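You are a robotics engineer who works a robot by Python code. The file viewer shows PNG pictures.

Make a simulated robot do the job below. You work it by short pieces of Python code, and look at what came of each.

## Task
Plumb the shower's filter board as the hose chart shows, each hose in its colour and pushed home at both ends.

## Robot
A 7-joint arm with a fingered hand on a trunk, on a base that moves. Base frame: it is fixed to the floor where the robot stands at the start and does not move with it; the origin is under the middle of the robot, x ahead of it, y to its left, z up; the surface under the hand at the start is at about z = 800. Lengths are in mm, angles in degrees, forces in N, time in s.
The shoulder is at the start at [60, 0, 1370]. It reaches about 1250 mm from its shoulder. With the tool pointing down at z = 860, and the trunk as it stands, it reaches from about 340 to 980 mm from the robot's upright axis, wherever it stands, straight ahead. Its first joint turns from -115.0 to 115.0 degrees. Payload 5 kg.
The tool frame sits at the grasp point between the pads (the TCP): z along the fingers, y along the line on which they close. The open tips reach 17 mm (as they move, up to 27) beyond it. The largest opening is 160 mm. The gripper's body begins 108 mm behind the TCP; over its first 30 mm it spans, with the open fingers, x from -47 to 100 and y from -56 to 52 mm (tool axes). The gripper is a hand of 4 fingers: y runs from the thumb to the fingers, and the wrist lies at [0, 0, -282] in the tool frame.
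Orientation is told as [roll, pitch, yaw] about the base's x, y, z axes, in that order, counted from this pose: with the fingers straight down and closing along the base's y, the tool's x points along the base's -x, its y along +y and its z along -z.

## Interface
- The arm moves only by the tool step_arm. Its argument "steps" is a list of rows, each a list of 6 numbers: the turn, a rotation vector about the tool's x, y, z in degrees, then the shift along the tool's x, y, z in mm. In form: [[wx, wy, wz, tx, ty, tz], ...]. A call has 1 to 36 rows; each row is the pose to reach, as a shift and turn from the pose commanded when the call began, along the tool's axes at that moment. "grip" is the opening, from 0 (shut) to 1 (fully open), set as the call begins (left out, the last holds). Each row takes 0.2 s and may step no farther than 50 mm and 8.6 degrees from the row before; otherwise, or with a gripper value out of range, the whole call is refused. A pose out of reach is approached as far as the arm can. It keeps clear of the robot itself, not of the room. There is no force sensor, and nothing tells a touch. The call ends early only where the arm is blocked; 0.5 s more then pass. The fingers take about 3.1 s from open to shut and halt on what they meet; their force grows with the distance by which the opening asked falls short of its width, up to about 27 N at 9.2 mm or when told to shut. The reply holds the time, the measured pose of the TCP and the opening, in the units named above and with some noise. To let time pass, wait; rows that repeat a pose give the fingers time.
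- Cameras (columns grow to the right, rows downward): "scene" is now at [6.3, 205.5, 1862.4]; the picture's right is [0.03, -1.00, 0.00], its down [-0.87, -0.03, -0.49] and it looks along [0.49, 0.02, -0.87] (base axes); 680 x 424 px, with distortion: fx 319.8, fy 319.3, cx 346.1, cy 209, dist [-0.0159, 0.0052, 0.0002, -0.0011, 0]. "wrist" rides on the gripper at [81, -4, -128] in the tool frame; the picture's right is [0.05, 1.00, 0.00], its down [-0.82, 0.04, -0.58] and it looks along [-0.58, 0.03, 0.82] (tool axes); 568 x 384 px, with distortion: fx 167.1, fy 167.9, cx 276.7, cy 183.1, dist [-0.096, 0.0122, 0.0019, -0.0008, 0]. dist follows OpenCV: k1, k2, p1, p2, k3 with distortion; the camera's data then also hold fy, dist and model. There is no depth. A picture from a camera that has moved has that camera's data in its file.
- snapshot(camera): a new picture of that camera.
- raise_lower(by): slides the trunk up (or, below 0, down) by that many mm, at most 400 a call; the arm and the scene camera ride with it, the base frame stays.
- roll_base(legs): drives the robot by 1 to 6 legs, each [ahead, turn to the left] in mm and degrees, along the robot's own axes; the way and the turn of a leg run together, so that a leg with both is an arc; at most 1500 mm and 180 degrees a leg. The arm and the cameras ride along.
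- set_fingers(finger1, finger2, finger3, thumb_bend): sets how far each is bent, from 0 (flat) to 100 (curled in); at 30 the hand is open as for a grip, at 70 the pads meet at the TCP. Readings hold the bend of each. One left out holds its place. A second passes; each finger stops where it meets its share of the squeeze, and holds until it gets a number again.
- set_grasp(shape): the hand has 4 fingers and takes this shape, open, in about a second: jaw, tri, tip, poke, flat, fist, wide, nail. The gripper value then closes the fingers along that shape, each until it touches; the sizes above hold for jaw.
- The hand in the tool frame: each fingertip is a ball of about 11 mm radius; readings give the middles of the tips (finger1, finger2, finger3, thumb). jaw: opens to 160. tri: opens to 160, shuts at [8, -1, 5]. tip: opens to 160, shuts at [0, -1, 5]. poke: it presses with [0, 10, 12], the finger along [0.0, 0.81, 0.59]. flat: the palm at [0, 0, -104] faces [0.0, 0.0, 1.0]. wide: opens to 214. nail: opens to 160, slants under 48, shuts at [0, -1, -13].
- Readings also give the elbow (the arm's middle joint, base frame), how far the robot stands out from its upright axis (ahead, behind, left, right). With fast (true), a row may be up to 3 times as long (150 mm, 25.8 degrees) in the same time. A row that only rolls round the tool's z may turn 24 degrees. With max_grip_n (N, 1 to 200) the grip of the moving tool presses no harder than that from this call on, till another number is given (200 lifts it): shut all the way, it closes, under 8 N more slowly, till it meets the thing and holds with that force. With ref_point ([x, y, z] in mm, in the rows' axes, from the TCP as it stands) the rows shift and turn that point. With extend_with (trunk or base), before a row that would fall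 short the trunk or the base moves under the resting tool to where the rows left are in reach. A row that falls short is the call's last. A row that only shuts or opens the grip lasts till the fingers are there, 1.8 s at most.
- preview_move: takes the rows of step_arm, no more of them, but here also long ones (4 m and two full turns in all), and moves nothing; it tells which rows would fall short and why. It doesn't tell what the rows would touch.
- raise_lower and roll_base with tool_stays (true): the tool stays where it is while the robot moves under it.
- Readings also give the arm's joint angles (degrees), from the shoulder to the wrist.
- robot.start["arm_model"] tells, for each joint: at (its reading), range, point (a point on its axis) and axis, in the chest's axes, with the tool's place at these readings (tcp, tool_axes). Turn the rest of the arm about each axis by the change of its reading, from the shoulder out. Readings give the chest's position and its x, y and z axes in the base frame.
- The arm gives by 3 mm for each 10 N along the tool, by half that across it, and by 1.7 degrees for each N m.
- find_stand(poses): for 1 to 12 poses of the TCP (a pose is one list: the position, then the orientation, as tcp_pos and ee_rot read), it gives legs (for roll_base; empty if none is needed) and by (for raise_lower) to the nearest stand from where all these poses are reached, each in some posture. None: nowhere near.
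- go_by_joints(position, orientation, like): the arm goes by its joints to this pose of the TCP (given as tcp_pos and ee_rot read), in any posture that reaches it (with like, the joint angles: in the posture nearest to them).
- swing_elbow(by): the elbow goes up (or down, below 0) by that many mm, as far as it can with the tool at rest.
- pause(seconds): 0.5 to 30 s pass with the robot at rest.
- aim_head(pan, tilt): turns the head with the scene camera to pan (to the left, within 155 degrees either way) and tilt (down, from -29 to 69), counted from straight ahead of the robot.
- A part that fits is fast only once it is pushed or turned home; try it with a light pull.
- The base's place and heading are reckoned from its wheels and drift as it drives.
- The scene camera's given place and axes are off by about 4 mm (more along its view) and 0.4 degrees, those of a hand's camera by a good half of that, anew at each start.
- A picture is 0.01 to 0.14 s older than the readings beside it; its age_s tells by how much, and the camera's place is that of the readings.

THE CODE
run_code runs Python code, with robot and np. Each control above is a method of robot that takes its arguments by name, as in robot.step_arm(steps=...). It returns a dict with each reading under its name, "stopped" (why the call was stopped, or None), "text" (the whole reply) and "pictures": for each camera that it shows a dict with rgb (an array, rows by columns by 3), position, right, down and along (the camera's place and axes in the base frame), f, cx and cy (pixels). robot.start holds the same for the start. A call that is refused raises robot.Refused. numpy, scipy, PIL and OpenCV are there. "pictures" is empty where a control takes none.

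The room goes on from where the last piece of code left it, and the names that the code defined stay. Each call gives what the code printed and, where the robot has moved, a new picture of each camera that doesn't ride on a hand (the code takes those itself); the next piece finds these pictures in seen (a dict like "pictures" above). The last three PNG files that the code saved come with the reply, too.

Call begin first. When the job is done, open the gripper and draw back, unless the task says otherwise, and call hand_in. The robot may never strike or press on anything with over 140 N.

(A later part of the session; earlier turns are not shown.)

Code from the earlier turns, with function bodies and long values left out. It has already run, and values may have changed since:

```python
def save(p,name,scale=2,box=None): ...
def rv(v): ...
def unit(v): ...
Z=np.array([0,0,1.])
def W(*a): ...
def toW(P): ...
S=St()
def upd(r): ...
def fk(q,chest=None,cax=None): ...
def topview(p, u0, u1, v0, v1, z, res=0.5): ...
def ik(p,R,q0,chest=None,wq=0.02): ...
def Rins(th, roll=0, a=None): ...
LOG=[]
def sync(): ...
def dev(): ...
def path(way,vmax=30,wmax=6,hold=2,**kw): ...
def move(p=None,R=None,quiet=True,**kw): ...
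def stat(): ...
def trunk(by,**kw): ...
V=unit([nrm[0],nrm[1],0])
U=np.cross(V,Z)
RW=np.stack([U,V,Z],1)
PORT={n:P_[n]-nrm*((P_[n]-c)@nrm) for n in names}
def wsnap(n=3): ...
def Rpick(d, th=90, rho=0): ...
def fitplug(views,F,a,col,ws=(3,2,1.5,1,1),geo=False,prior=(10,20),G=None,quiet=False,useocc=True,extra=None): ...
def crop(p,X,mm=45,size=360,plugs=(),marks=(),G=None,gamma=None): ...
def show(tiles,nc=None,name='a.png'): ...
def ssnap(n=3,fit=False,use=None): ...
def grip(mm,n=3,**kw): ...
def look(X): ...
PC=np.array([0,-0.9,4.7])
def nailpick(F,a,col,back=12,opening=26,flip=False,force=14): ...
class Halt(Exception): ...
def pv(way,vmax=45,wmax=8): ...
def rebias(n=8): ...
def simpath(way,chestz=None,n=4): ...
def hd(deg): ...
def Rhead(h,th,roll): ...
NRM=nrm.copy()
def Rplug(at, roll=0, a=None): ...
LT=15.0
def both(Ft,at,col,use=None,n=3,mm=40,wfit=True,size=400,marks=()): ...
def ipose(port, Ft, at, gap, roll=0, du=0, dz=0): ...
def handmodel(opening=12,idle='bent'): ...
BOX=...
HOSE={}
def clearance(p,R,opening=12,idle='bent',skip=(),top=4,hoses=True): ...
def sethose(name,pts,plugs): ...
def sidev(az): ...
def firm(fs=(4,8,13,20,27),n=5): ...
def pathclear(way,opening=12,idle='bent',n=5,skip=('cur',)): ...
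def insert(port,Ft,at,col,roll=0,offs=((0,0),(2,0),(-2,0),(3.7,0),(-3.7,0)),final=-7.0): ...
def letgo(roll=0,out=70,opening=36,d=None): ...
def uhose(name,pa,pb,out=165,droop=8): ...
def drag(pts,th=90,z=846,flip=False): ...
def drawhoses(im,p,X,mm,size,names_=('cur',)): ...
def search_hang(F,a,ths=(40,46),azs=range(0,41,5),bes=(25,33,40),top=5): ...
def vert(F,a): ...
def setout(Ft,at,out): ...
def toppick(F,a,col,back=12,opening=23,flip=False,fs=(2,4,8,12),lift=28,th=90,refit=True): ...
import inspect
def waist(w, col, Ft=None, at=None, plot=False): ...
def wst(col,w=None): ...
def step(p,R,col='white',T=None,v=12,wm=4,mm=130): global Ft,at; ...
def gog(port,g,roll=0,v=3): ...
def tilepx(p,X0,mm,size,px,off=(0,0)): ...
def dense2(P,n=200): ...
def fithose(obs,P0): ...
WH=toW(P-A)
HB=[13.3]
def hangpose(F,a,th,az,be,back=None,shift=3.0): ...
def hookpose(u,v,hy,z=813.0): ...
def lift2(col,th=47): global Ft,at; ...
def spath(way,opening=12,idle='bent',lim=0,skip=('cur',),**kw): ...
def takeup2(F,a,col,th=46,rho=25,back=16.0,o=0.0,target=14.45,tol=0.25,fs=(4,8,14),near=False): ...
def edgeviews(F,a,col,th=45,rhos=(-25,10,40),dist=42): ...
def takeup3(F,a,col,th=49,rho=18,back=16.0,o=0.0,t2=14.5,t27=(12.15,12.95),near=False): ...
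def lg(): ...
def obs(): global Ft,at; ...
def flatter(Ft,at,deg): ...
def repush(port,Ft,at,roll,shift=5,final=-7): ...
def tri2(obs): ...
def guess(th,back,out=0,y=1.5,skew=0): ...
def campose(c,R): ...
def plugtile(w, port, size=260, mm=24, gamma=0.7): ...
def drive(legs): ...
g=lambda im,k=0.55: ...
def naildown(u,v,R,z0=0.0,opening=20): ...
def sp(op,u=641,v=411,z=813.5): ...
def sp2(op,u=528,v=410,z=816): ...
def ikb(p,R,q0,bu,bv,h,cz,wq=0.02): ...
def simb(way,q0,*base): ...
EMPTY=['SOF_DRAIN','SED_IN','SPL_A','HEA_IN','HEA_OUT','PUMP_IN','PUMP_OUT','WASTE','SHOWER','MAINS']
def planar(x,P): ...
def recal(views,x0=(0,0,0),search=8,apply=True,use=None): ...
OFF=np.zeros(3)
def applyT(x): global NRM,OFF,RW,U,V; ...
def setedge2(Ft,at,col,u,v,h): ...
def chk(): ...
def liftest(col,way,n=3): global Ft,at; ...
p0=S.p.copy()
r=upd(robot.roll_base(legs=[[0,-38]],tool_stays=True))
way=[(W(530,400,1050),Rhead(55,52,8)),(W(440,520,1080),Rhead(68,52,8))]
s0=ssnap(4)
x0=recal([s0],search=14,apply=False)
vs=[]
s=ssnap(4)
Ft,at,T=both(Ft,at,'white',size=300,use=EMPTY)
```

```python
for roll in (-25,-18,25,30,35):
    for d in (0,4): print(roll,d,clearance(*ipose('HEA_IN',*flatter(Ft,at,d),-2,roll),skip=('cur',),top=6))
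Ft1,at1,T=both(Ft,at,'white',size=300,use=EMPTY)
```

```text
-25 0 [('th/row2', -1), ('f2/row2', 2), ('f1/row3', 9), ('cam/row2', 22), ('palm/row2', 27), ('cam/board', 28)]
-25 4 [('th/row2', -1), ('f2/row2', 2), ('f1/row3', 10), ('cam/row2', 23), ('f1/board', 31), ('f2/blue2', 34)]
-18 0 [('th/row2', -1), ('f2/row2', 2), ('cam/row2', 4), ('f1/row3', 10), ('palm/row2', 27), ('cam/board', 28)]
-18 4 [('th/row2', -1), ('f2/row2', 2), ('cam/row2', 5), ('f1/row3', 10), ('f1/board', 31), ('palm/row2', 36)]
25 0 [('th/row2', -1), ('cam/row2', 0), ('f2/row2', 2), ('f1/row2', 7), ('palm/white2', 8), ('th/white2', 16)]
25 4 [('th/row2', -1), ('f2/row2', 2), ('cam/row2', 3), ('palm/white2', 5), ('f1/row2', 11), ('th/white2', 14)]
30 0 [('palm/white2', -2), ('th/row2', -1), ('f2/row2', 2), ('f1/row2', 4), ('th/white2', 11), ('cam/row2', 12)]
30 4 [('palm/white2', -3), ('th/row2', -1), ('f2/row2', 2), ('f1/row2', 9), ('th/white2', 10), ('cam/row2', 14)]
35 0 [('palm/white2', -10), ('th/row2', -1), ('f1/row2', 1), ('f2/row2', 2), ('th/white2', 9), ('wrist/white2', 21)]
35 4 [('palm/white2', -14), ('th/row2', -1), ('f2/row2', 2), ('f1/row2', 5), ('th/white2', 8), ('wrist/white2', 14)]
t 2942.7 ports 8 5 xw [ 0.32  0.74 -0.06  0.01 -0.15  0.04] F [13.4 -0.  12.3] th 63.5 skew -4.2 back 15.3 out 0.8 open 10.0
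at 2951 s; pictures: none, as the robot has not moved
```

```python
Fe,ae=flatter(Ft1,at1,4)
way=[(ipose('HEA_IN',Fe,ae,65,8)[0]+U*35,Rplug(ae,10)),(ipose('HEA_IN',Fe,ae,45,8)[0]+U*8,Rplug(ae,14)),ipose('HEA_IN',Fe,ae,24,27)]
print(pathclear(way))
spath(way,vmax=8,wmax=3,hold=3);chk()
Ft2,at2,t=both(Ft1,at1,'white',size=300,marks=[PORT['HEA_IN']],use=EMPTY);print(wst('white')[0])
print(clearance(*ipose('HEA_IN',*flatter(Ft2,at2,4),-2,27),skip=('cur',),top=6))
show(t+[crop(S.s,S.cp-V*50-Z*30,170,300)])
```

```text
('th/white2', 1)
t 2958.8 ports 4 1 xw [-0.96  0.58  0.34 -0.04 -0.05 -0.01] F [13.9 -1.1 10.6] th 67.6 skew -2.8 back 15.1 out 0.2 open 10.0
12.2
[('th/row2', -1), ('f2/row2', 2), ('cam/row2', 2), ('f1/row2', 4), ('palm/white2', 7), ('th/white2', 17)]
at 2960 s; pictures: scene, a.png
```

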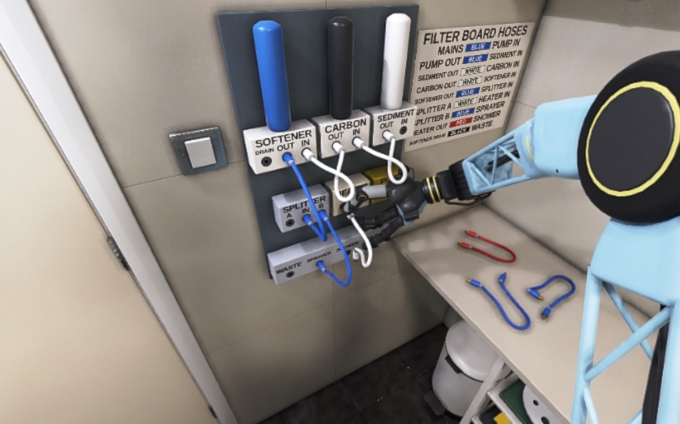

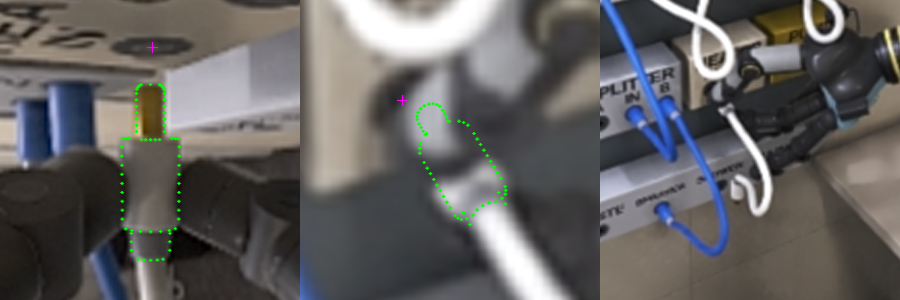

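```python
src=inspect.getsource(insert).replace("if S.open<9: raise Halt('grip lost')","chk()");exec(src)
Ft,at=flatter((Ft1+2*Ft2)/3,unit(at1+2*at2),5)
print(np.degrees(np.arctan2(at[0],at[2])),clearance(*ipose('HEA_IN',Ft,at,-2,27),skip=('cur',),top=4))
T=insert('HEA_IN',Ft,at,'white',roll=27,final=-6)
show(T)
```

```text
61.189230083736774 [('th/row2', -1), ('f2/row2', 2), ('cam/row2', 4), ('palm/white2', 5)]
try (0, 0) [-0.4  1.1  0.9]
lag [0.8 3.1 3.6 5.1 4.2 5.1 5.5] rot [-0.2   0.01  0.01] open 10.2
pull lag -1.1
at 2974 s; pictures: scene, a.png
```

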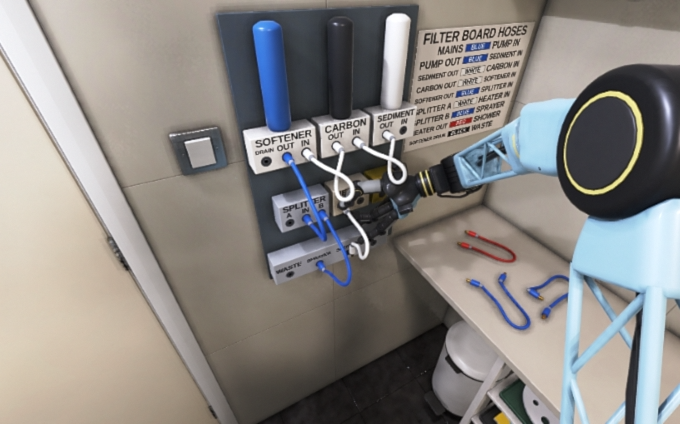

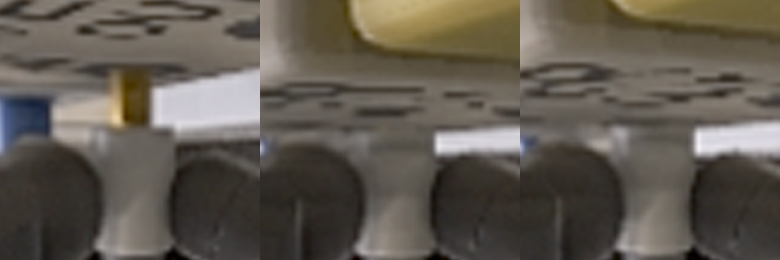

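```python
def repush2(port,col,roll=0,th=48,back=20,y=0.9,final=-6.5):
    Fg,ag=guess(th,back,0,y)
    grip(27,5,max_grip_n=200)
    p,R=ipose(port,Fg,ag,0,roll);print(pathclear([(p,R)],27,'flat'),clearance(p,R,12,'bent',skip=('cur',),top=3))
    move(S.cp-NRM*4,None,vmax=3,hold=0);move(p,R,vmax=4,wmax=3,hold=3);w0=wsnap(4)
    grip(17,2);grip(0,7,max_grip_n=2);x=wst(col)[0];firm(n=3)
    b=-dev()[0]@NRM;l=[]
    for g in (-2,-4,-5.5,final):
        move(p-NRM*g,R,vmax=3);l.append(round(float(-dev()[0]@NRM-b),1))
    move(p-NRM*3.5,R,vmax=3);print('waist',x,'lag',l,'pull',round(-dev()[0]@NRM-b,1),S.open)
    move(p,R,vmax=3);grip(27,5,max_grip_n=200);move(p,R,hold=3);w1=wsnap(4)
    return [plugtile(w,port,300) for w in (w0,w1)]
T=repush2('HEA_IN','white',roll=10)
letgo(10)
grip(90,1,max_grip_n=200);A=PORT['HEA_IN'];spath([(A+W(150,-110,-105),Rins(45,5))],90,'flat',vmax=15);grip(90,3)
w=wsnap();s=ssnap(3,True,EMPTY);X=A-V*70-Z*70
show(T,name='b.png');show([crop(w,X,130,600,gamma=0.7),crop(s,X,130,600)])
```

```text
('f1/row3', -1) [('th/row2', 7), ('f2/row2', 8), ('f1/row3', 16)]
open [10.5, 10.1, 10.5, 10.2, 10.2]
waist 14.8 lag [1.7, 4.1, 5.4, 6.1] pull -1.4 10.5
fitcam 7 rms 0.074 [ 0.51  0.1  -1.12 -0.04 -0.08 -0.03]
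at 3005 s; pictures: scene, b.png, a.png
```

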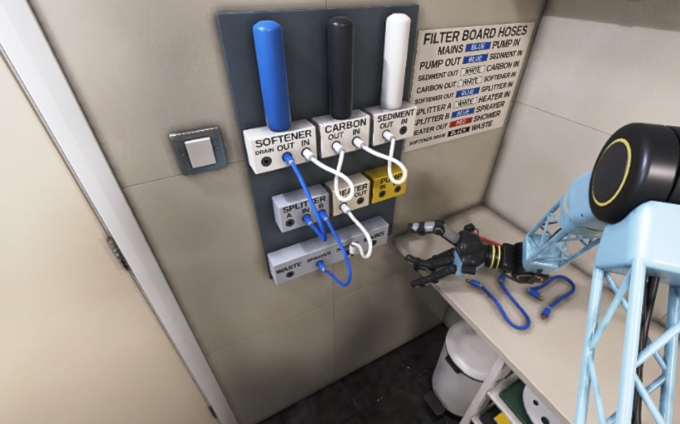

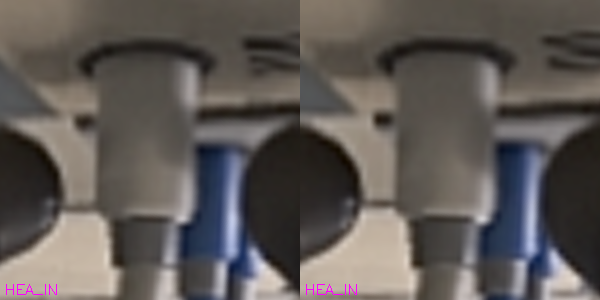

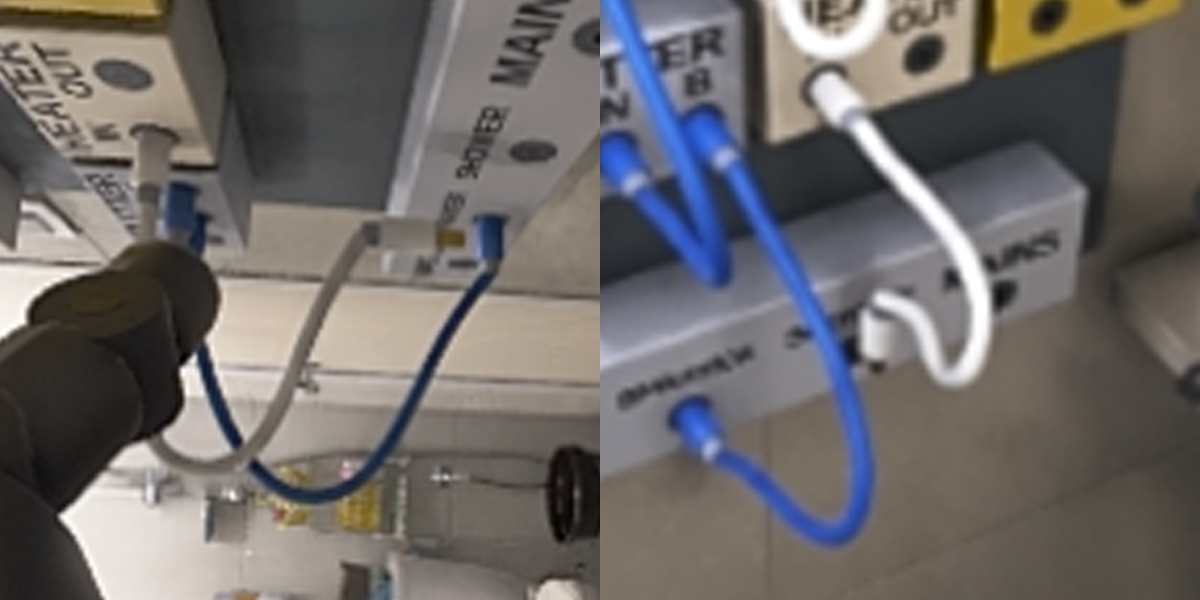

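```python
J=tri2([(w,tilepx(w,X,130,600,(365,234))),(s,tilepx(s,X,130,600,(879,298),(600,0)))]);print(toW(J))
F,a=fitplug([w,s],J-32*Z,-Z,'white',extra=vert,ws=(2.5,1.5,1,1))
pw=tilepx(w,X,130,600,[(147,205),(145,300),(148,390),(160,445),(205,468),(250,447),(290,385),(325,295),(362,236)])
ps=tilepx(s,X,130,600,[(856,122),(900,178),(950,235),(977,285),(975,350),(958,378),(935,355),(915,315),(879,298)],(600,0))
P=fithose([(w,pw),(s,ps)],[A+W(*x) for x in WH[:-1]]+[F-32*a]);print(toW(P).round())
sethose('cur',P,[(A,V)]);FB=F-A
print(search_hang(F,a,ths=(36,40,46),azs=range(-5,31,5),bes=(25,33),top=8))
show([crop(w,X,130,400,[(F,a)],gamma=0.7),drawhoses(crop(s,X,130,400,[(F,a)]),s,X,130,400,('cur','blue1','blue2'))])
print(np.round(toW(HOSE['blue2'][0][::6][:12])),np.round(toW(HOSE['blue1'][0][::6][:12])))
```

```text
[158.92 720.11 953.92]
plug F [158.48 721.28 923.77] a [-0.001, 0.014, -1.0] [(62, 0.14), (43, 0.36)] sd [0.24 0.21 0.18 0.67 0.56]
hose rms 0.38 len 256.0
[[ 152.  728. 1050.]
 [ 152.  692. 1047.]
 [ 156.  660. 1041.]
 [ 152.  631. 1037.]
 [ 142.  616. 1015.]
 [ 146.  650.  984.]
 [ 158.  688.  970.]
 [ 159.  721.  956.]]
(46, 15, 25, [('th/row3', 9), ('th/row2', 9), ('th/cur', 10)], [('f3/cur', 9), ('th/row2', 12)])
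(46, 20, 33, [('th/cur', 8), ('th/row2', 10), ('th/row3', 13)], [('f3/cur', 11), ('f3/blue2', 12)])
(46, 15, 33, [('th/cur', 8), ('th/row2', 8), ('th/row3', 12)], [('th/row2', 12), ('th/row3', 15)])
(46, 10, 33, [('th/row2', 7), ('th/cur', 8), ('th/row3', 12)], [('th/row2', 11), ('th/row3', 14)])
(46, 25, 33, [('f3/cur', 7), ('th/cur', 8), ('f3/blue2', 12)], [('f3/cur', 6), ('f3/blue2', 6)])
(46, 10, 25, [('th/row2', 6), ('th/row3', 8), ('th/cur', 10)], [('th/row2', 9), ('th/row3', 12)])
(40, 15, 33, [('th/row2', 6), ('th/cur', 8), ('f3/cur', 11)], [('f3/cur', 9), ('th/row2', 10)])
(46, 5, 33, [('th/row2', 6), ('th/cur', 8), ('th/row3', 12)], [('th/row2', 10), ('th/row3', 14)])
(46, 15, 25)
[[  92.  728. 1050.]
 [  91.  694. 1040.]
 [  91.  660. 1027.]
 [  89.  629. 1007.]
 [  87.  607.  979.]
 [  84.  605.  943.]
 [  82.  626.  914.]
 [  80.  659.  898.]
 [  79.  694.  887.]
 [  79.  729.  880.]
 [  79.  750.  880.]] [[  23.  728. 1220.]
 [  25.  693. 1211.]
 [  27.  660. 1197.]
 [  30.  629. 1177.]
 [  34.  606. 1149.]
 [  40.  604. 1113.]
 [  45.  626. 1085.]
 [  49.  658. 1069.]
 [  51.  693. 1058.]
 [  52.  728. 1050.]
 [  52.  749. 1051.]]
at 3005 s; pictures: a.png
```

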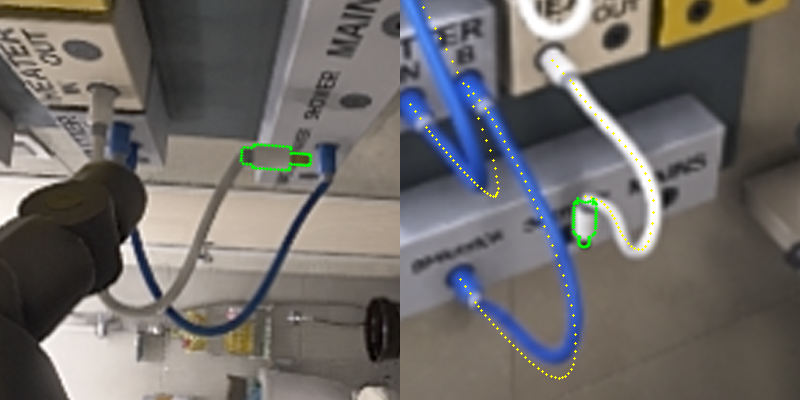

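```python
grip(40,1,max_grip_n=200)
spath([(W(380,500,1020),Rins(55,35)),(W(500,160,1030),Rpick(hd(60)))],40,'flat',wmax=6);stat()
r=drive([[0,83-(S.r['robot x, y, heading'][2]+20.858)]])
r=drive([[-100,0]]);stat()
p0=S.p.copy();trunk(-335,tool_stays=True);print(toW(S.p-p0));sync();LOG.clear();stat()
look(W(100,755,1000));s=ssnap(4);x0=recal([s],search=14,apply=False)
```

```text
t 3011.2 cmdW [ 500.  160. 1030.] dev [ 0.46 -1.5   1.1 ] [0.1  0.17 0.08] q [  0.   2. -26. 117.   1.  61.  43.] elbW [  90.   60. 1499.] chest 999.6 open 39.8
base [-13.9  -2.7] 83.4 []
base [ -21.2 -100.2] 83.4 []
t 3015.1 cmdW [ 244.75  362.62 1029.6 ] dev [0. 0. 0.] [0. 0. 0.] q [  0.   2. -26. 117.   1.  61.  43.] elbW [   9.   11. 1497.] chest 999.9 open 39.8
[0.09 0.35 0.2 ]
t 3020.4 cmdW [ 244.83  362.97 1029.8 ] dev [0. 0. 0.] [0. 0. 0.] q [  3.   0. -22.  77.   0. 104.  44.] elbW [   7.   -3. 1164.] chest 665.7 open 39.8
recal [0.88 3.04 0.4 ] n [9] rms 0.09 sd [2.49 2.32 0.26]
[[ 0.   -0.38 -0.08 -0.02 -0.01  0.07]]
at 3022 s; pictures: scene
```

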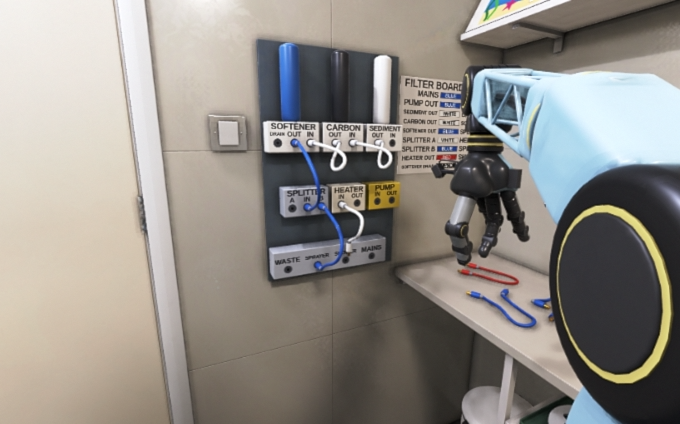

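```python
applyT(x0);A=PORT['HEA_IN'];F=A+rv(Z*x0[2])@FB;a=-Z
pg,Rg,_,_=hangpose(F,a,46,15,30)
pre=pg+sidev(15)*110-V*150+Z*20
qd,e,el,wr=ik(pre,Rg,np.array([20,20,0,95,-120,-95,-60.]));print(toW(pre),qd.round(),e,el,wr)
def jway(qs,n=8):
    ch=np.array(S.r['chest position'],float);cax=np.array(S.r['chest axes']).T;way=[];q0=S.q.copy()
    for q in qs:
        q=np.array(q,float);m=max(2,int(np.abs(q-q0).max()/n))
        for f in np.linspace(0,1,m+1)[1:]:
            p,R,_,_=fk(q0+(q-q0)*f,ch,cax);way.append((p,R))
        q0=q
    return way
qs=[(15,-2,-5,105,0,70,0),(20,-2,0,108,0,-65,-30),(22,2,0,108,-60,-85,-50),qd]
way=jway(qs)
for p,R in way[::4]+way[-1:]: print(toW(p).round(),toW(R[:,2]).round(2),clearance(p,R,40,'flat',top=1))
```

```text
OFF [2.85 8.45 0.  ]
[267.96 545.66 960.65] [  37.   15.   -2.   81. -127.  -91.  -47.] 0.0021313423478797376 [ 103.97   79.04 1137.36] [ 438.47  398.72 1130.18]
[249. 379. 989.] [ 0.01  0.02 -1.  ] [('cam/white2', 171)]
[226. 418. 825.] [ 0.05  0.11 -0.99] [('f3/counter', 70)]
[294. 547. 883.] [ 0.3   0.57 -0.77] [('th/counter', 89)]
[ 335.  624. 1010.] [ 0.45  0.85 -0.29] [('f1/white2', 67)]
[ 335.  625. 1165.] [0.45 0.85 0.28] [('f1/white2', 46)]
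[ 294.  548. 1294.] [0.31 0.58 0.75] [('cam/white2', 86)]
[ 154.  585. 1256.] [-0.25  0.68  0.69] [('th/white2', 55)]
[  67.  588. 1150.] [-0.69  0.65  0.33] [('f2/blue1', 15)]
[ 149.  585. 1042.] [-0.76  0.62 -0.21] [('th/cur', 17)]
[268. 546. 961.] [-0.6   0.52 -0.6 ] [('f1/counter', 121)]
at 3022 s; pictures: none, as the robot has not moved
```

```python
qs=[(18,-2,-5,105,0,70,0),(24,-2,0,114,0,-65,-30),(25,-2,0,116,-60,-95,-50),(25,0,0,114,-118,-100,-55)]
way=jway(qs,6)
print(min((clearance(p,R,40,'flat',top=1)[0][::-1] for p,R in way)))
for i in range(0,len(way),12):
    path(way[i:i+12],vmax=45,wmax=8,hold=1);print(S.q.round(),toW(S.cp).round())
stat()
```

```text
(52, 'f3/counter')
[  2.  -2. -21. 107.  -1.  39.  -6.] [317. 513. 859.]
[ 13.  -2. -10. 112.  -0. -34. -23.] [ 375.  595. 1120.]
[ 14.  -2. -10. 116. -42. -86. -44.] [ 130.  538. 1207.]
[  15.   -0.  -10.  114. -118. -100.  -55.] [-14. 414. 918.]
t 3035.1 cmdW [-13.99 414.48 918.1 ] dev [-0.2   1.51  0.5 ] [ 0.05  0.31 -0.05] q [  15.   -0.  -10.  114. -118. -100.  -55.] elbW [   8.   -3. 1161.] chest 665.8 open 40.1
at 3035 s; pictures: scene
```

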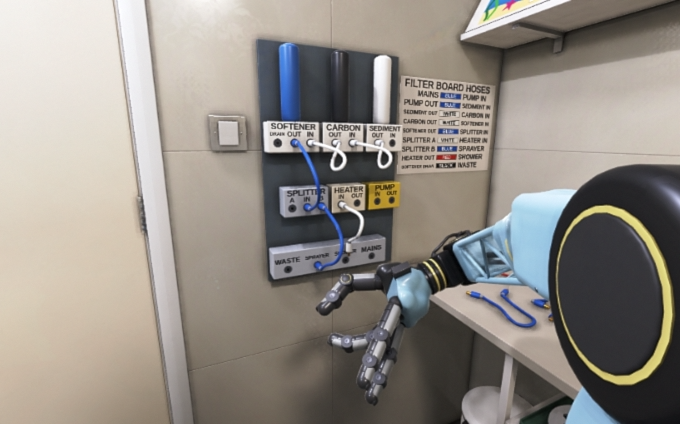

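```python
Fg,ag=guess(46,17)
def WO(u,v,z): return W(u,v,z)+RW@OFF
reh=[(WO(150,480,940),Rg),(WO(290,640,990),Rplug(ag,0)),(WO(215,560,945),Rplug(ag,0)),(WO(175,540,960),Rplug(ag,-30)),(WO(160,530,985),Rplug(ag,-80)),(WO(125,535,1040),Rplug(ag,-90)),(WO(60,540,1045),Rplug(ag,-100)),(WO(0,540,1045),Rplug(ag,-135)),(WO(-50,600,1045),Rplug(ag,-170)),(WO(-50,680,1040),Rplug(ag,-180))]
print(pathclear(reh,40,'flat',skip=()));vs=[]
for i,(p,R) in enumerate(reh):
    spath([(p,R)],40,'flat',vmax=22,wmax=6,hold=4 if i in(1,8,9) else 0);print(i,S.q.round(),toW(S.r['elbow']).round(),toW(dev()[0]).round(1))
    if i in(1,8,9): vs.append(wsnap(5))
s=ssnap(4);recal(vs+[s],search=7)
show([v['rgb'] for v in vs[1:]])
```

```text
('wrist/counter', -9)
0 [  19.    1.  -15.  101. -126.  -84.  -49.] [  17.   -1. 1166.] [-0.2  0.9  0.8]
1 [  27.   27.  -16.   82.  -84.  -98. -109.] [ 145.  169. 1093.] [ 0.1 -0.2  0.4]
2 [  25.   16.  -17.  104.  -88.  -97. -120.] [  92.  108. 1132.] [-1.   0.1 -0.5]
Traceback (most recent call last):
  File "code235", line 6, in <module>
    spath([(p,R)],40,'flat',vmax=22,wmax=6,hold=4 if i in(1,8,9) else 0);print(i,S.q.round(),toW(S.r['elbow']).round(),toW(dev()[0]).round(1))
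    ~~~~~^^^^^^^^^^^^^^^^^^^^^^^^^^^^^^^^^^^^^^^^^^^^^^^^^^^^^^^^^^^^^^^
  File "code150", line 9, in spath
    if worst[1]<lim: raise Halt('too close %s'%(worst,))
                     ^^^^^^^^^^^^^^^^^^^^^^^^^^^^^^^^^^^
Halt: too close ('wrist/counter', -2)
at 3043 s; pictures: scene
```

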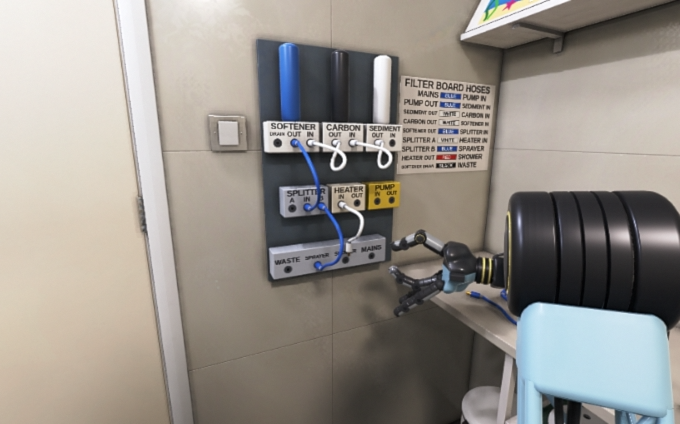

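```python
import inspect,time
s=ssnap(2);w=wsnap(2)
save(s,'a.png',2);save(w,'b.png',2)
stat();print(EMPTY);print({k:toW(v).round(1) for k,v in PORT.items()});print(BOX);print(HB,FB,toW(FB),PC,LT)
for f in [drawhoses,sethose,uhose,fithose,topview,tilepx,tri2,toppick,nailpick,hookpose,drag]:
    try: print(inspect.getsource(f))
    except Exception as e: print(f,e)
```

```text
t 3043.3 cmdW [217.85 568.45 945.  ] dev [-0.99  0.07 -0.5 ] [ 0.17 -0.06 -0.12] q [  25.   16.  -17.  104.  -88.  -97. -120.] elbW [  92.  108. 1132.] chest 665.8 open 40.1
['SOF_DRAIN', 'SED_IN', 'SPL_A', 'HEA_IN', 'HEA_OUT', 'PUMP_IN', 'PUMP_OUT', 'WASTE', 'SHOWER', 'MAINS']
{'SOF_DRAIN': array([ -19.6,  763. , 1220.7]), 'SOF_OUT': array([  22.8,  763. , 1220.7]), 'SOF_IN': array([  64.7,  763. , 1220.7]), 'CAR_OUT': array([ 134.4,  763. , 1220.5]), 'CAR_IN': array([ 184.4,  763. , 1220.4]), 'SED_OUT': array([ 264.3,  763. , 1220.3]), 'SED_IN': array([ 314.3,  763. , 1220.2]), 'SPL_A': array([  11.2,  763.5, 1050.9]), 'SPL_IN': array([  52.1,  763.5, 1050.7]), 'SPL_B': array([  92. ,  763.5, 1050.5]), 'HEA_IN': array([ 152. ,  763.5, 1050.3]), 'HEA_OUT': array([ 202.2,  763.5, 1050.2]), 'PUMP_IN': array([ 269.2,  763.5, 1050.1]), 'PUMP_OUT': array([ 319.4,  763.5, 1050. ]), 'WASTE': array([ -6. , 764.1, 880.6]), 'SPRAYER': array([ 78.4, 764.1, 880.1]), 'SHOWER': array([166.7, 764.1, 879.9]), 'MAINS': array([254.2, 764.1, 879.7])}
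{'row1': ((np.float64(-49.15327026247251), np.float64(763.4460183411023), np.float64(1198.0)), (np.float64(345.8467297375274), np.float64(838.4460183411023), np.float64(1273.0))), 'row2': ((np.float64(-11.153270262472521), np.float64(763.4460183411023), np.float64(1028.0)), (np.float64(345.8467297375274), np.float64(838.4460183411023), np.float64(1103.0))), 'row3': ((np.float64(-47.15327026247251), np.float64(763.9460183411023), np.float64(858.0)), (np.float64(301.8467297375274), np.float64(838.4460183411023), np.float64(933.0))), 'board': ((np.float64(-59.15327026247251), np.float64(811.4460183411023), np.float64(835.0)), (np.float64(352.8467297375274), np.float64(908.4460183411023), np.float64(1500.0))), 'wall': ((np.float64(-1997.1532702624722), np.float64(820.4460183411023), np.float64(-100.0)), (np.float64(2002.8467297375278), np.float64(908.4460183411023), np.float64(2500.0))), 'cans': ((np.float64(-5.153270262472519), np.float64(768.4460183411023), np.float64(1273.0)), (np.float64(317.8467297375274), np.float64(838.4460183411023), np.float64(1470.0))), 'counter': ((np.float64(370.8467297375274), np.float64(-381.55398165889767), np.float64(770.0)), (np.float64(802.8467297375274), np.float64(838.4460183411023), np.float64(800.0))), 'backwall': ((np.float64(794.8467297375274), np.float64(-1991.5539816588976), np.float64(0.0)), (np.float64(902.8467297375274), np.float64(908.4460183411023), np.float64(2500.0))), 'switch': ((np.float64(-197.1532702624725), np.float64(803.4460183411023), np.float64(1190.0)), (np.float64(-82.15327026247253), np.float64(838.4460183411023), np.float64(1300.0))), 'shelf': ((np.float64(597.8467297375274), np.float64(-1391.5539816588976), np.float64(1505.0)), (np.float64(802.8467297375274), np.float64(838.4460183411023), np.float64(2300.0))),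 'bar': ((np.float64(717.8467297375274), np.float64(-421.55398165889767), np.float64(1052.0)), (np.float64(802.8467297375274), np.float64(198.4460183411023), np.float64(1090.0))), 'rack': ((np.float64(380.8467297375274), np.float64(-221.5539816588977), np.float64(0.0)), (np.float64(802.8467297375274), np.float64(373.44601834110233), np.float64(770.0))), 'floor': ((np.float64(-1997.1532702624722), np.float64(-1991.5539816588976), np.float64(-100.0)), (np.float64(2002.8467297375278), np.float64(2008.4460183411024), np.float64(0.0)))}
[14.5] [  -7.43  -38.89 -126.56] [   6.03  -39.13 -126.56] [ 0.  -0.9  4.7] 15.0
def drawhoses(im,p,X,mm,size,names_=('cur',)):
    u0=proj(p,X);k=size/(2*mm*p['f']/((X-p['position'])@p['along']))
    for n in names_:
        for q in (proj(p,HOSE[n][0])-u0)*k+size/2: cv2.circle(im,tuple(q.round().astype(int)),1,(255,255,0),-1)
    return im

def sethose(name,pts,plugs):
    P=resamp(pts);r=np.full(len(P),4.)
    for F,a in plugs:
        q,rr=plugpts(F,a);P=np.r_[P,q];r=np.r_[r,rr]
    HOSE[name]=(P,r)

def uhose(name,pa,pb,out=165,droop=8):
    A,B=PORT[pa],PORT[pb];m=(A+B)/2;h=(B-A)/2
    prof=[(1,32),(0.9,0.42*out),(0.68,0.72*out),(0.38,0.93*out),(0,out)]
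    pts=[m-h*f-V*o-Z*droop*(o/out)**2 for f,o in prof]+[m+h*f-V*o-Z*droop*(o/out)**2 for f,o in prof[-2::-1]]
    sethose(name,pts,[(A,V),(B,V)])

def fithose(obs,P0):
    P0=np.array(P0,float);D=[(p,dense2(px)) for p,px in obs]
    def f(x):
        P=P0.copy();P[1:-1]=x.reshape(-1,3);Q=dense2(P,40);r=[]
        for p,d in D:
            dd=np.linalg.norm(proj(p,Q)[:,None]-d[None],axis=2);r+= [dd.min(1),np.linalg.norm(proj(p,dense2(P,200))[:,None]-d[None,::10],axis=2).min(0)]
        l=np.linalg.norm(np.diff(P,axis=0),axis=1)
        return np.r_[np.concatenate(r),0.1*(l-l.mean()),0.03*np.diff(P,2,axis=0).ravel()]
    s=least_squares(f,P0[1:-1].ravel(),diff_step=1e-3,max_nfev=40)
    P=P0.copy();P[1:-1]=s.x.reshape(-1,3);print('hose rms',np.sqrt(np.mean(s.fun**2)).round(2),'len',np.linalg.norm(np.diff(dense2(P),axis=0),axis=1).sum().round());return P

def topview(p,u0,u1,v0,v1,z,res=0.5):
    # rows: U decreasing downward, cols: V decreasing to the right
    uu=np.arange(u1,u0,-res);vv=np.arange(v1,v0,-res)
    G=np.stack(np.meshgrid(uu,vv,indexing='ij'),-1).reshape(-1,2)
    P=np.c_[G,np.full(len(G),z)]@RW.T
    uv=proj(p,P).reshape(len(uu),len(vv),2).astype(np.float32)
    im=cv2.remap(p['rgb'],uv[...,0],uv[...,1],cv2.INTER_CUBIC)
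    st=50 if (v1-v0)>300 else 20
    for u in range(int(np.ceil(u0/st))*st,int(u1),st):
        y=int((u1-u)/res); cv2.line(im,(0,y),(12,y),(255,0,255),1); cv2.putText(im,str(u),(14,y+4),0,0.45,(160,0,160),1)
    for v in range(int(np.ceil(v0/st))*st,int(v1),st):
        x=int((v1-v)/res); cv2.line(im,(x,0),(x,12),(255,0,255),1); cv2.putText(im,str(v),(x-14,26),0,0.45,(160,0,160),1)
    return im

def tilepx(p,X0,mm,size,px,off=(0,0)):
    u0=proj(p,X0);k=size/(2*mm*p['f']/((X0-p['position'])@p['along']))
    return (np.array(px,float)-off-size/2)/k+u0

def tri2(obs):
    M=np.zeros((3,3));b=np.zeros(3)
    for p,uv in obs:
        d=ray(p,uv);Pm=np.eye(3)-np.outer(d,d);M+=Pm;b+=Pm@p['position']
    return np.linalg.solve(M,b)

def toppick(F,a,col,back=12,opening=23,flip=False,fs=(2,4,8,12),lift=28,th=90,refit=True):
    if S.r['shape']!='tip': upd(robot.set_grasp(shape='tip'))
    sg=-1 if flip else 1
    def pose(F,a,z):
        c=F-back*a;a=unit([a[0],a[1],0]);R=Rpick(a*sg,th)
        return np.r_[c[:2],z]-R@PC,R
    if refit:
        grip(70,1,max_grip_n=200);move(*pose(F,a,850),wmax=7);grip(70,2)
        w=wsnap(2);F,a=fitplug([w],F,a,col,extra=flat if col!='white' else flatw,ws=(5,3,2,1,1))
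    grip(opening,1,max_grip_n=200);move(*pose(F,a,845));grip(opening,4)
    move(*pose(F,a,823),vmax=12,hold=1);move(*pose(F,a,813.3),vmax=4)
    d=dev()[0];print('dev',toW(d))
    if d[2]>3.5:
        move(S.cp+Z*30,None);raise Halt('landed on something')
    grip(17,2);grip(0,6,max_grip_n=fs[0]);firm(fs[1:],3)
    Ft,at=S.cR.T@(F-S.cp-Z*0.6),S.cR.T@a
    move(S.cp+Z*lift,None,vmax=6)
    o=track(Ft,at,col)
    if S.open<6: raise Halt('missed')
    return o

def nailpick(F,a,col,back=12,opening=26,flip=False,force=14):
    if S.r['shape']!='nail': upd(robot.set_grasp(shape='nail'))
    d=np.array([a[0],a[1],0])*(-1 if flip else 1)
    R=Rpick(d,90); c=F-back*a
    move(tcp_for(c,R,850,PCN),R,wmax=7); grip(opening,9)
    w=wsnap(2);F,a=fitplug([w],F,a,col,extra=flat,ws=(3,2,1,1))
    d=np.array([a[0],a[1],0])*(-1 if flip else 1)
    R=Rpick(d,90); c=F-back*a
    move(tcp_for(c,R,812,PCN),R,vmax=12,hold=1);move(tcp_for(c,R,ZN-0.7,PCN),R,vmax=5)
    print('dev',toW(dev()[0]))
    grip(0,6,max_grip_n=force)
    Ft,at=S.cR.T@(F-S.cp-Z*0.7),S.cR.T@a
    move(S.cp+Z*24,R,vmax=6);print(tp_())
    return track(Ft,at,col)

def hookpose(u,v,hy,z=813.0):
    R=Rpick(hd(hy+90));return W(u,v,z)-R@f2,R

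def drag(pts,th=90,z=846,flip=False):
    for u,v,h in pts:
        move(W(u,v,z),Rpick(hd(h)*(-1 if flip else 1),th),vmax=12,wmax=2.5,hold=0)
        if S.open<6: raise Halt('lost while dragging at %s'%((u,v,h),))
at 3043 s; pictures: a.png, b.png
```

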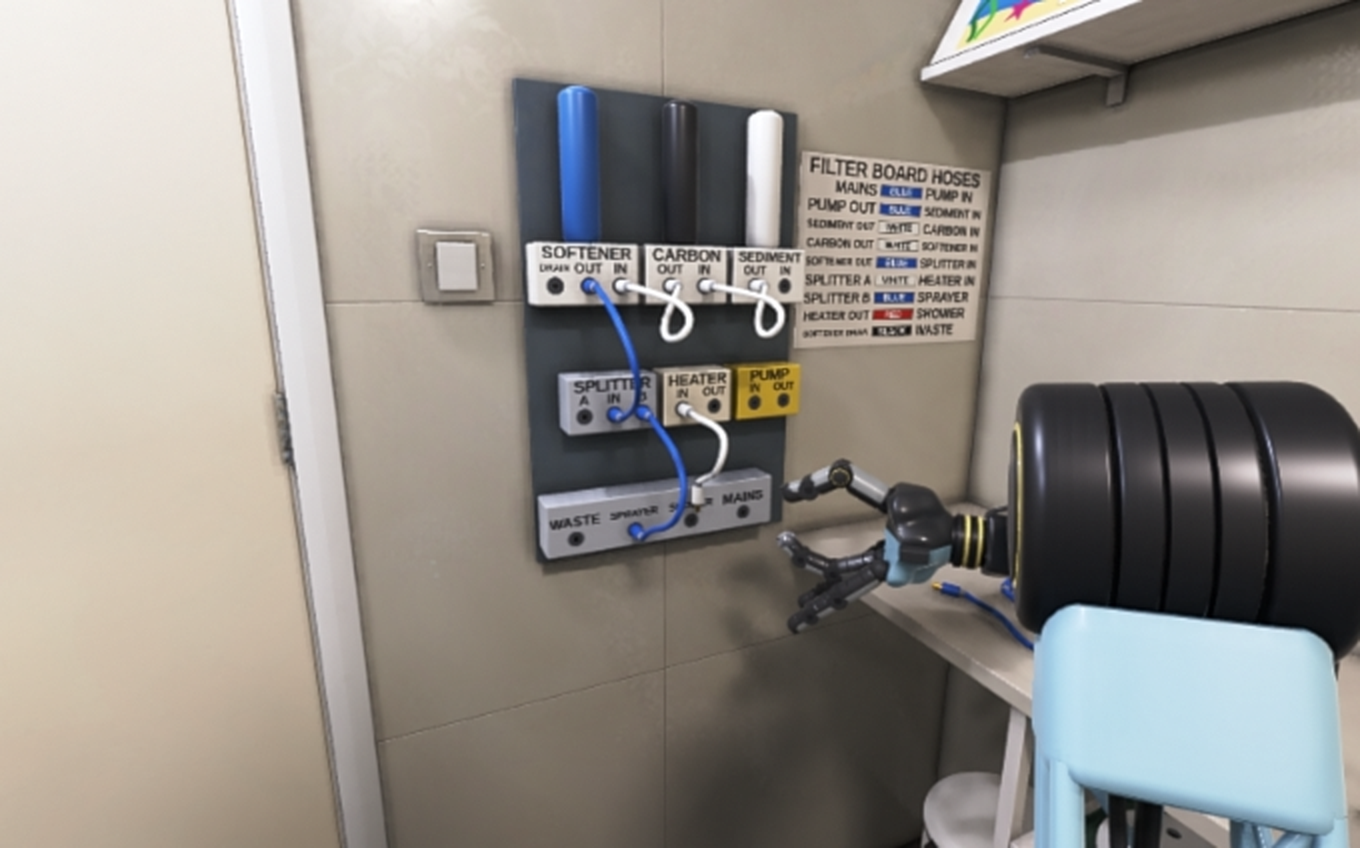

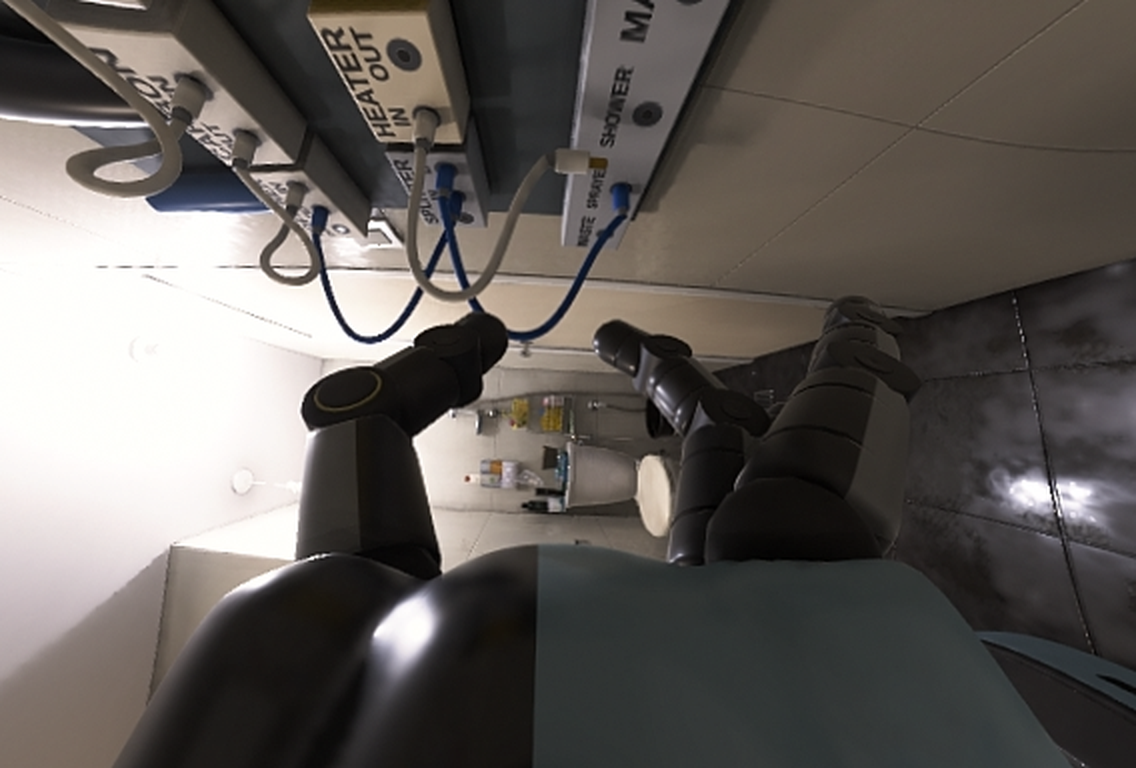

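```python
EMPTY[:]=[n for n in EMPTY if n!='HEA_IN']
import dis
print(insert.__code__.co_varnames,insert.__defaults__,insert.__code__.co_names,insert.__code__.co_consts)
Fg,ag=guess(46,17)
for p,R in reh[3:]: print((toW(p)-OFF).round(),toW(R[:,2]).round(2),toW(R[:,1]).round(2))
way=[(WO(185,545,1000),Rplug(ag,-10)),(WO(165,540,1010),Rplug(ag,-35)),(WO(155,535,1020),Rplug(ag,-60)),(WO(145,535,1030),Rplug(ag,-80))]+reh[5:]
for p,R in way: print((toW(p)-OFF).round(),clearance(p,R,40,'flat',top=3))
simpath(way)
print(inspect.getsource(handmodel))
```

```text
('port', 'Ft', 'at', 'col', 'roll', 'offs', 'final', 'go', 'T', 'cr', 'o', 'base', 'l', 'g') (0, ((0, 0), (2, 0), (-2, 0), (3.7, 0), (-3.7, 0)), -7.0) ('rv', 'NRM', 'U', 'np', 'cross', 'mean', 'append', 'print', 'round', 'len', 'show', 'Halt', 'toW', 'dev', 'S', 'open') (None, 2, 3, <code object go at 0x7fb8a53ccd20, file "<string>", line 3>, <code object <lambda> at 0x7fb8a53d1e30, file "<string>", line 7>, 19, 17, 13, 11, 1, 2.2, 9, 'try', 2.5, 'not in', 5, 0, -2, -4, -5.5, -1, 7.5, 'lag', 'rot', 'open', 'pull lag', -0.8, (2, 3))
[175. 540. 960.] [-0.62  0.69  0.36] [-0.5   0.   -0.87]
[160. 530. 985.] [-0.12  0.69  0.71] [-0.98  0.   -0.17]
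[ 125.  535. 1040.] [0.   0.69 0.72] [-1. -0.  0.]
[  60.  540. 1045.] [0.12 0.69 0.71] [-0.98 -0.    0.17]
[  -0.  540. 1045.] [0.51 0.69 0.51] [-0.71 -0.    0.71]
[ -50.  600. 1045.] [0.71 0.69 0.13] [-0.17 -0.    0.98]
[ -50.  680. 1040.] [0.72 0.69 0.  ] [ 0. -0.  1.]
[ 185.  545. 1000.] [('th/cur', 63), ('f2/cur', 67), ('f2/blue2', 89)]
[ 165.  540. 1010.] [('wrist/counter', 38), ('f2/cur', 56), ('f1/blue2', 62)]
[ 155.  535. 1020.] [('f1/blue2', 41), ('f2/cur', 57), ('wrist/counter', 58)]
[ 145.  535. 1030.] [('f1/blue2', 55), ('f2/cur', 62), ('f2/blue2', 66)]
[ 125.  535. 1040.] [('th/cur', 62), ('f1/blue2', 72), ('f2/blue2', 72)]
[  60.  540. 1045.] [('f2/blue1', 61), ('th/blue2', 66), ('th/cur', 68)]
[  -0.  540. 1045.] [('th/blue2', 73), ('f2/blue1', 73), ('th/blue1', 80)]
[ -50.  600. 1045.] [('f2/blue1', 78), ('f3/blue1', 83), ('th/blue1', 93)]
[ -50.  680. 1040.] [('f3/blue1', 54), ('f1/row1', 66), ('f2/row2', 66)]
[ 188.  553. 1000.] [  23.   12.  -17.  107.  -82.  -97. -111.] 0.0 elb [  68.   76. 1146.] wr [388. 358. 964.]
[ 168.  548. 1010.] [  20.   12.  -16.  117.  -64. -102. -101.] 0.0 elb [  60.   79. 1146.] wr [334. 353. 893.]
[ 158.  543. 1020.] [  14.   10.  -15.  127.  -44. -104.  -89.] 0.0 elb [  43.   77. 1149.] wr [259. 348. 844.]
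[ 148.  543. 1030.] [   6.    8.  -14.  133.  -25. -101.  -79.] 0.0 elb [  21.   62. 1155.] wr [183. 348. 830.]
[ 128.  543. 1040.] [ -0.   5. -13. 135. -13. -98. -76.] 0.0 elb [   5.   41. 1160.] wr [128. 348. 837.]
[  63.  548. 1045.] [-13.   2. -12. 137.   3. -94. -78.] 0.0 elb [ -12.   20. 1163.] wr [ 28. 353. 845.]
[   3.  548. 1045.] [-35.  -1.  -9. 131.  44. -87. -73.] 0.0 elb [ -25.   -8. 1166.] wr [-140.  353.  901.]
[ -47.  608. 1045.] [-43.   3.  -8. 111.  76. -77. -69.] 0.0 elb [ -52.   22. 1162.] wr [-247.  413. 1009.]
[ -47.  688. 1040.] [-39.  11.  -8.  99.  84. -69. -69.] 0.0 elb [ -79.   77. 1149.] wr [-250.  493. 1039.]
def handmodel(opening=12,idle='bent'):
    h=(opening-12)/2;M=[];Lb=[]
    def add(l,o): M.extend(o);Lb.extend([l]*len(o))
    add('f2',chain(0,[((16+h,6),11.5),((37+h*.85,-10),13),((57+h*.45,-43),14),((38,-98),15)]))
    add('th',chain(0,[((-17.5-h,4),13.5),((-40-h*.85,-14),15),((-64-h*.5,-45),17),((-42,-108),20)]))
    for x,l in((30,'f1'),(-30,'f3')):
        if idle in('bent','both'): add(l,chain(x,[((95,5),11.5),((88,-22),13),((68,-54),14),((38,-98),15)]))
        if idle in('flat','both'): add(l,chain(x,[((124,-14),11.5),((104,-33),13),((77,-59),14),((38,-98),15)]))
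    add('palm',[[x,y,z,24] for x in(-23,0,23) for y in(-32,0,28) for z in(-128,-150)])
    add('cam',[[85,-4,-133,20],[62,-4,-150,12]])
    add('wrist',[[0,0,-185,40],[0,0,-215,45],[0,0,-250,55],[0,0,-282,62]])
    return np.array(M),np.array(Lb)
at 3043 s; pictures: none, as the robot has not moved
```

```python
look(WO(80,700,1020))
for p,R in way:
    spath([(p,R)],40,'flat',vmax=20,wmax=6,hold=1);stat()
    if abs(toW(S.r['elbow'])[0])>330: raise Halt('elbow')
vs.append(wsnap(4));save(vs[-1],'a.png',2)
```

```text
t 3045.9 cmdW [ 187.85  553.45 1000.  ] dev [-1.43  0.1   0.1 ] [ 0.03 -0.11 -0.27] q [  24.   12.  -15.  107.  -82.  -97. -111.] elbW [  67.   72. 1146.] chest 665.8 open 40.1
t 3047.8 cmdW [ 167.85  548.45 1010.  ] dev [-1.09  0.98 -0.3 ] [ 0.21 -0.12  0.05] q [  24.   11.  -12.  118.  -64. -101. -102.] elbW [  63.   74. 1148.] chest 665.8 open 40.1
t 3049.5 cmdW [ 157.85  543.45 1020.  ] dev [-0.43  0.32  0.8 ] [ 0.22 -0.06  0.06] q [  22.   10.   -6.  127.  -44. -103.  -91.] elbW [  48.   70. 1150.] chest 665.8 open 40.1
t 3051.1 cmdW [ 147.85  543.45 1030.  ] dev [ 0.95 -0.51 -0.3 ] [ 0.26 -0.17  0.18] q [  18.    8.   -1.  132.  -26. -101.  -81.] elbW [  31.   57. 1154.] chest 665.8 open 40.1
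t 3052.0 cmdW [ 127.85  543.45 1040.  ] dev [-1.25 -0.77  0.4 ] [0.02 0.14 0.04] q [ 15.   4.   3. 135. -14. -97. -77.] elbW [  13.   39. 1162.] chest 665.8 open 40.1
t 3053.5 cmdW [  62.85  548.45 1045.  ] dev [-1.85  0.52  1.  ] [ 0.21 -0.14 -0.06] q [  8.   2.  10. 137.   3. -94. -79.] elbW [  -6.   19. 1166.] chest 665.8 open 40.1
t 3055.6 cmdW [   2.85  548.45 1045.  ] dev [-1.22  0.63  1.2 ] [ 0.15  0.26 -0.07] q [ -4.  -1.  21. 131.  44. -86. -72.] elbW [ -31.  -11. 1169.] chest 665.8 open 40.1
t 3057.7 cmdW [ -47.15  608.45 1045.  ] dev [-1.67 -0.15  0.2 ] [ 0.17  0.1  -0.07] q [ -9.   4.  27. 111.  75. -79. -70.] elbW [ -39.   31. 1162.] chest 665.8 open 40.1
t 3059.6 cmdW [ -47.15  688.45 1040.  ] dev [-1.16 -1.    1.  ] [ 0.03  0.07 -0.13] q [ -9.  11.  26.  98.  80. -76. -70.] elbW [ -37.   97. 1147.] chest 665.8 open 40.1
at 3060 s; pictures: scene, a.png
```

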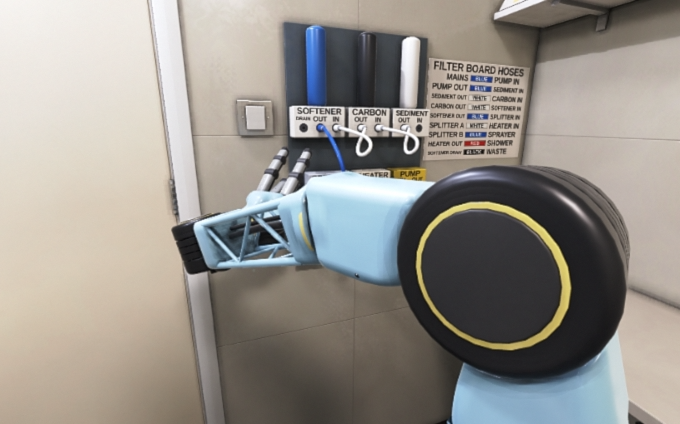

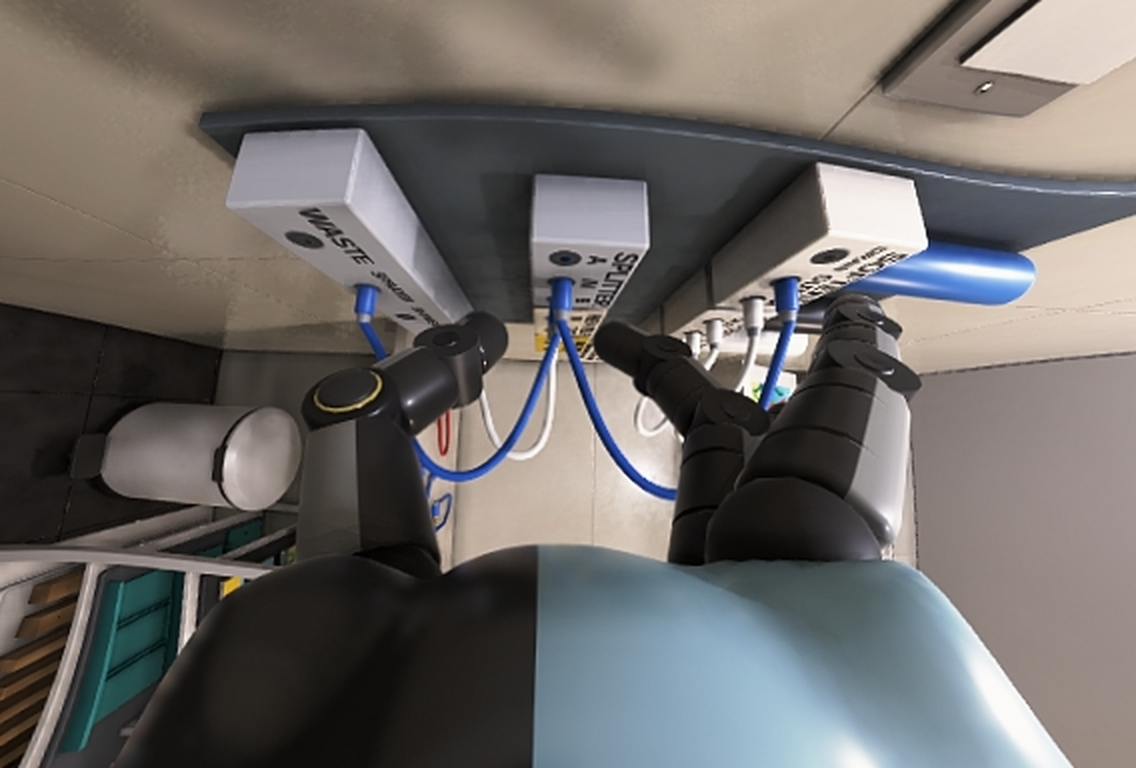

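```python
spath([(WO(-40,670,1000),Rplug(ag,-170))],40,'flat',vmax=15,hold=4);vs.append(wsnap(4))
spath([(WO(-30,700,1050),Rplug(ag,-180))],40,'flat',vmax=15,hold=4);vs.append(wsnap(4))
s=ssnap(2);print('cam',toW(s['position']).round())
r=upd(robot.swing_elbow(by=-35));stat()
s=ssnap(3);save(s,'a.png',2)
```

```text
cam [-204.  -46. 1228.]
t 3066.0 cmdW [ -27.15  708.45 1050.  ] dev [-0.9   0.21  0.9 ] [-0.04  0.14  0.08] q [ 26.  25.  73.  96.  66. -89. -77.] elbW [  69.  168. 1113.] chest 666.1 open 40.1
at 3066 s; pictures: scene, a.png
```

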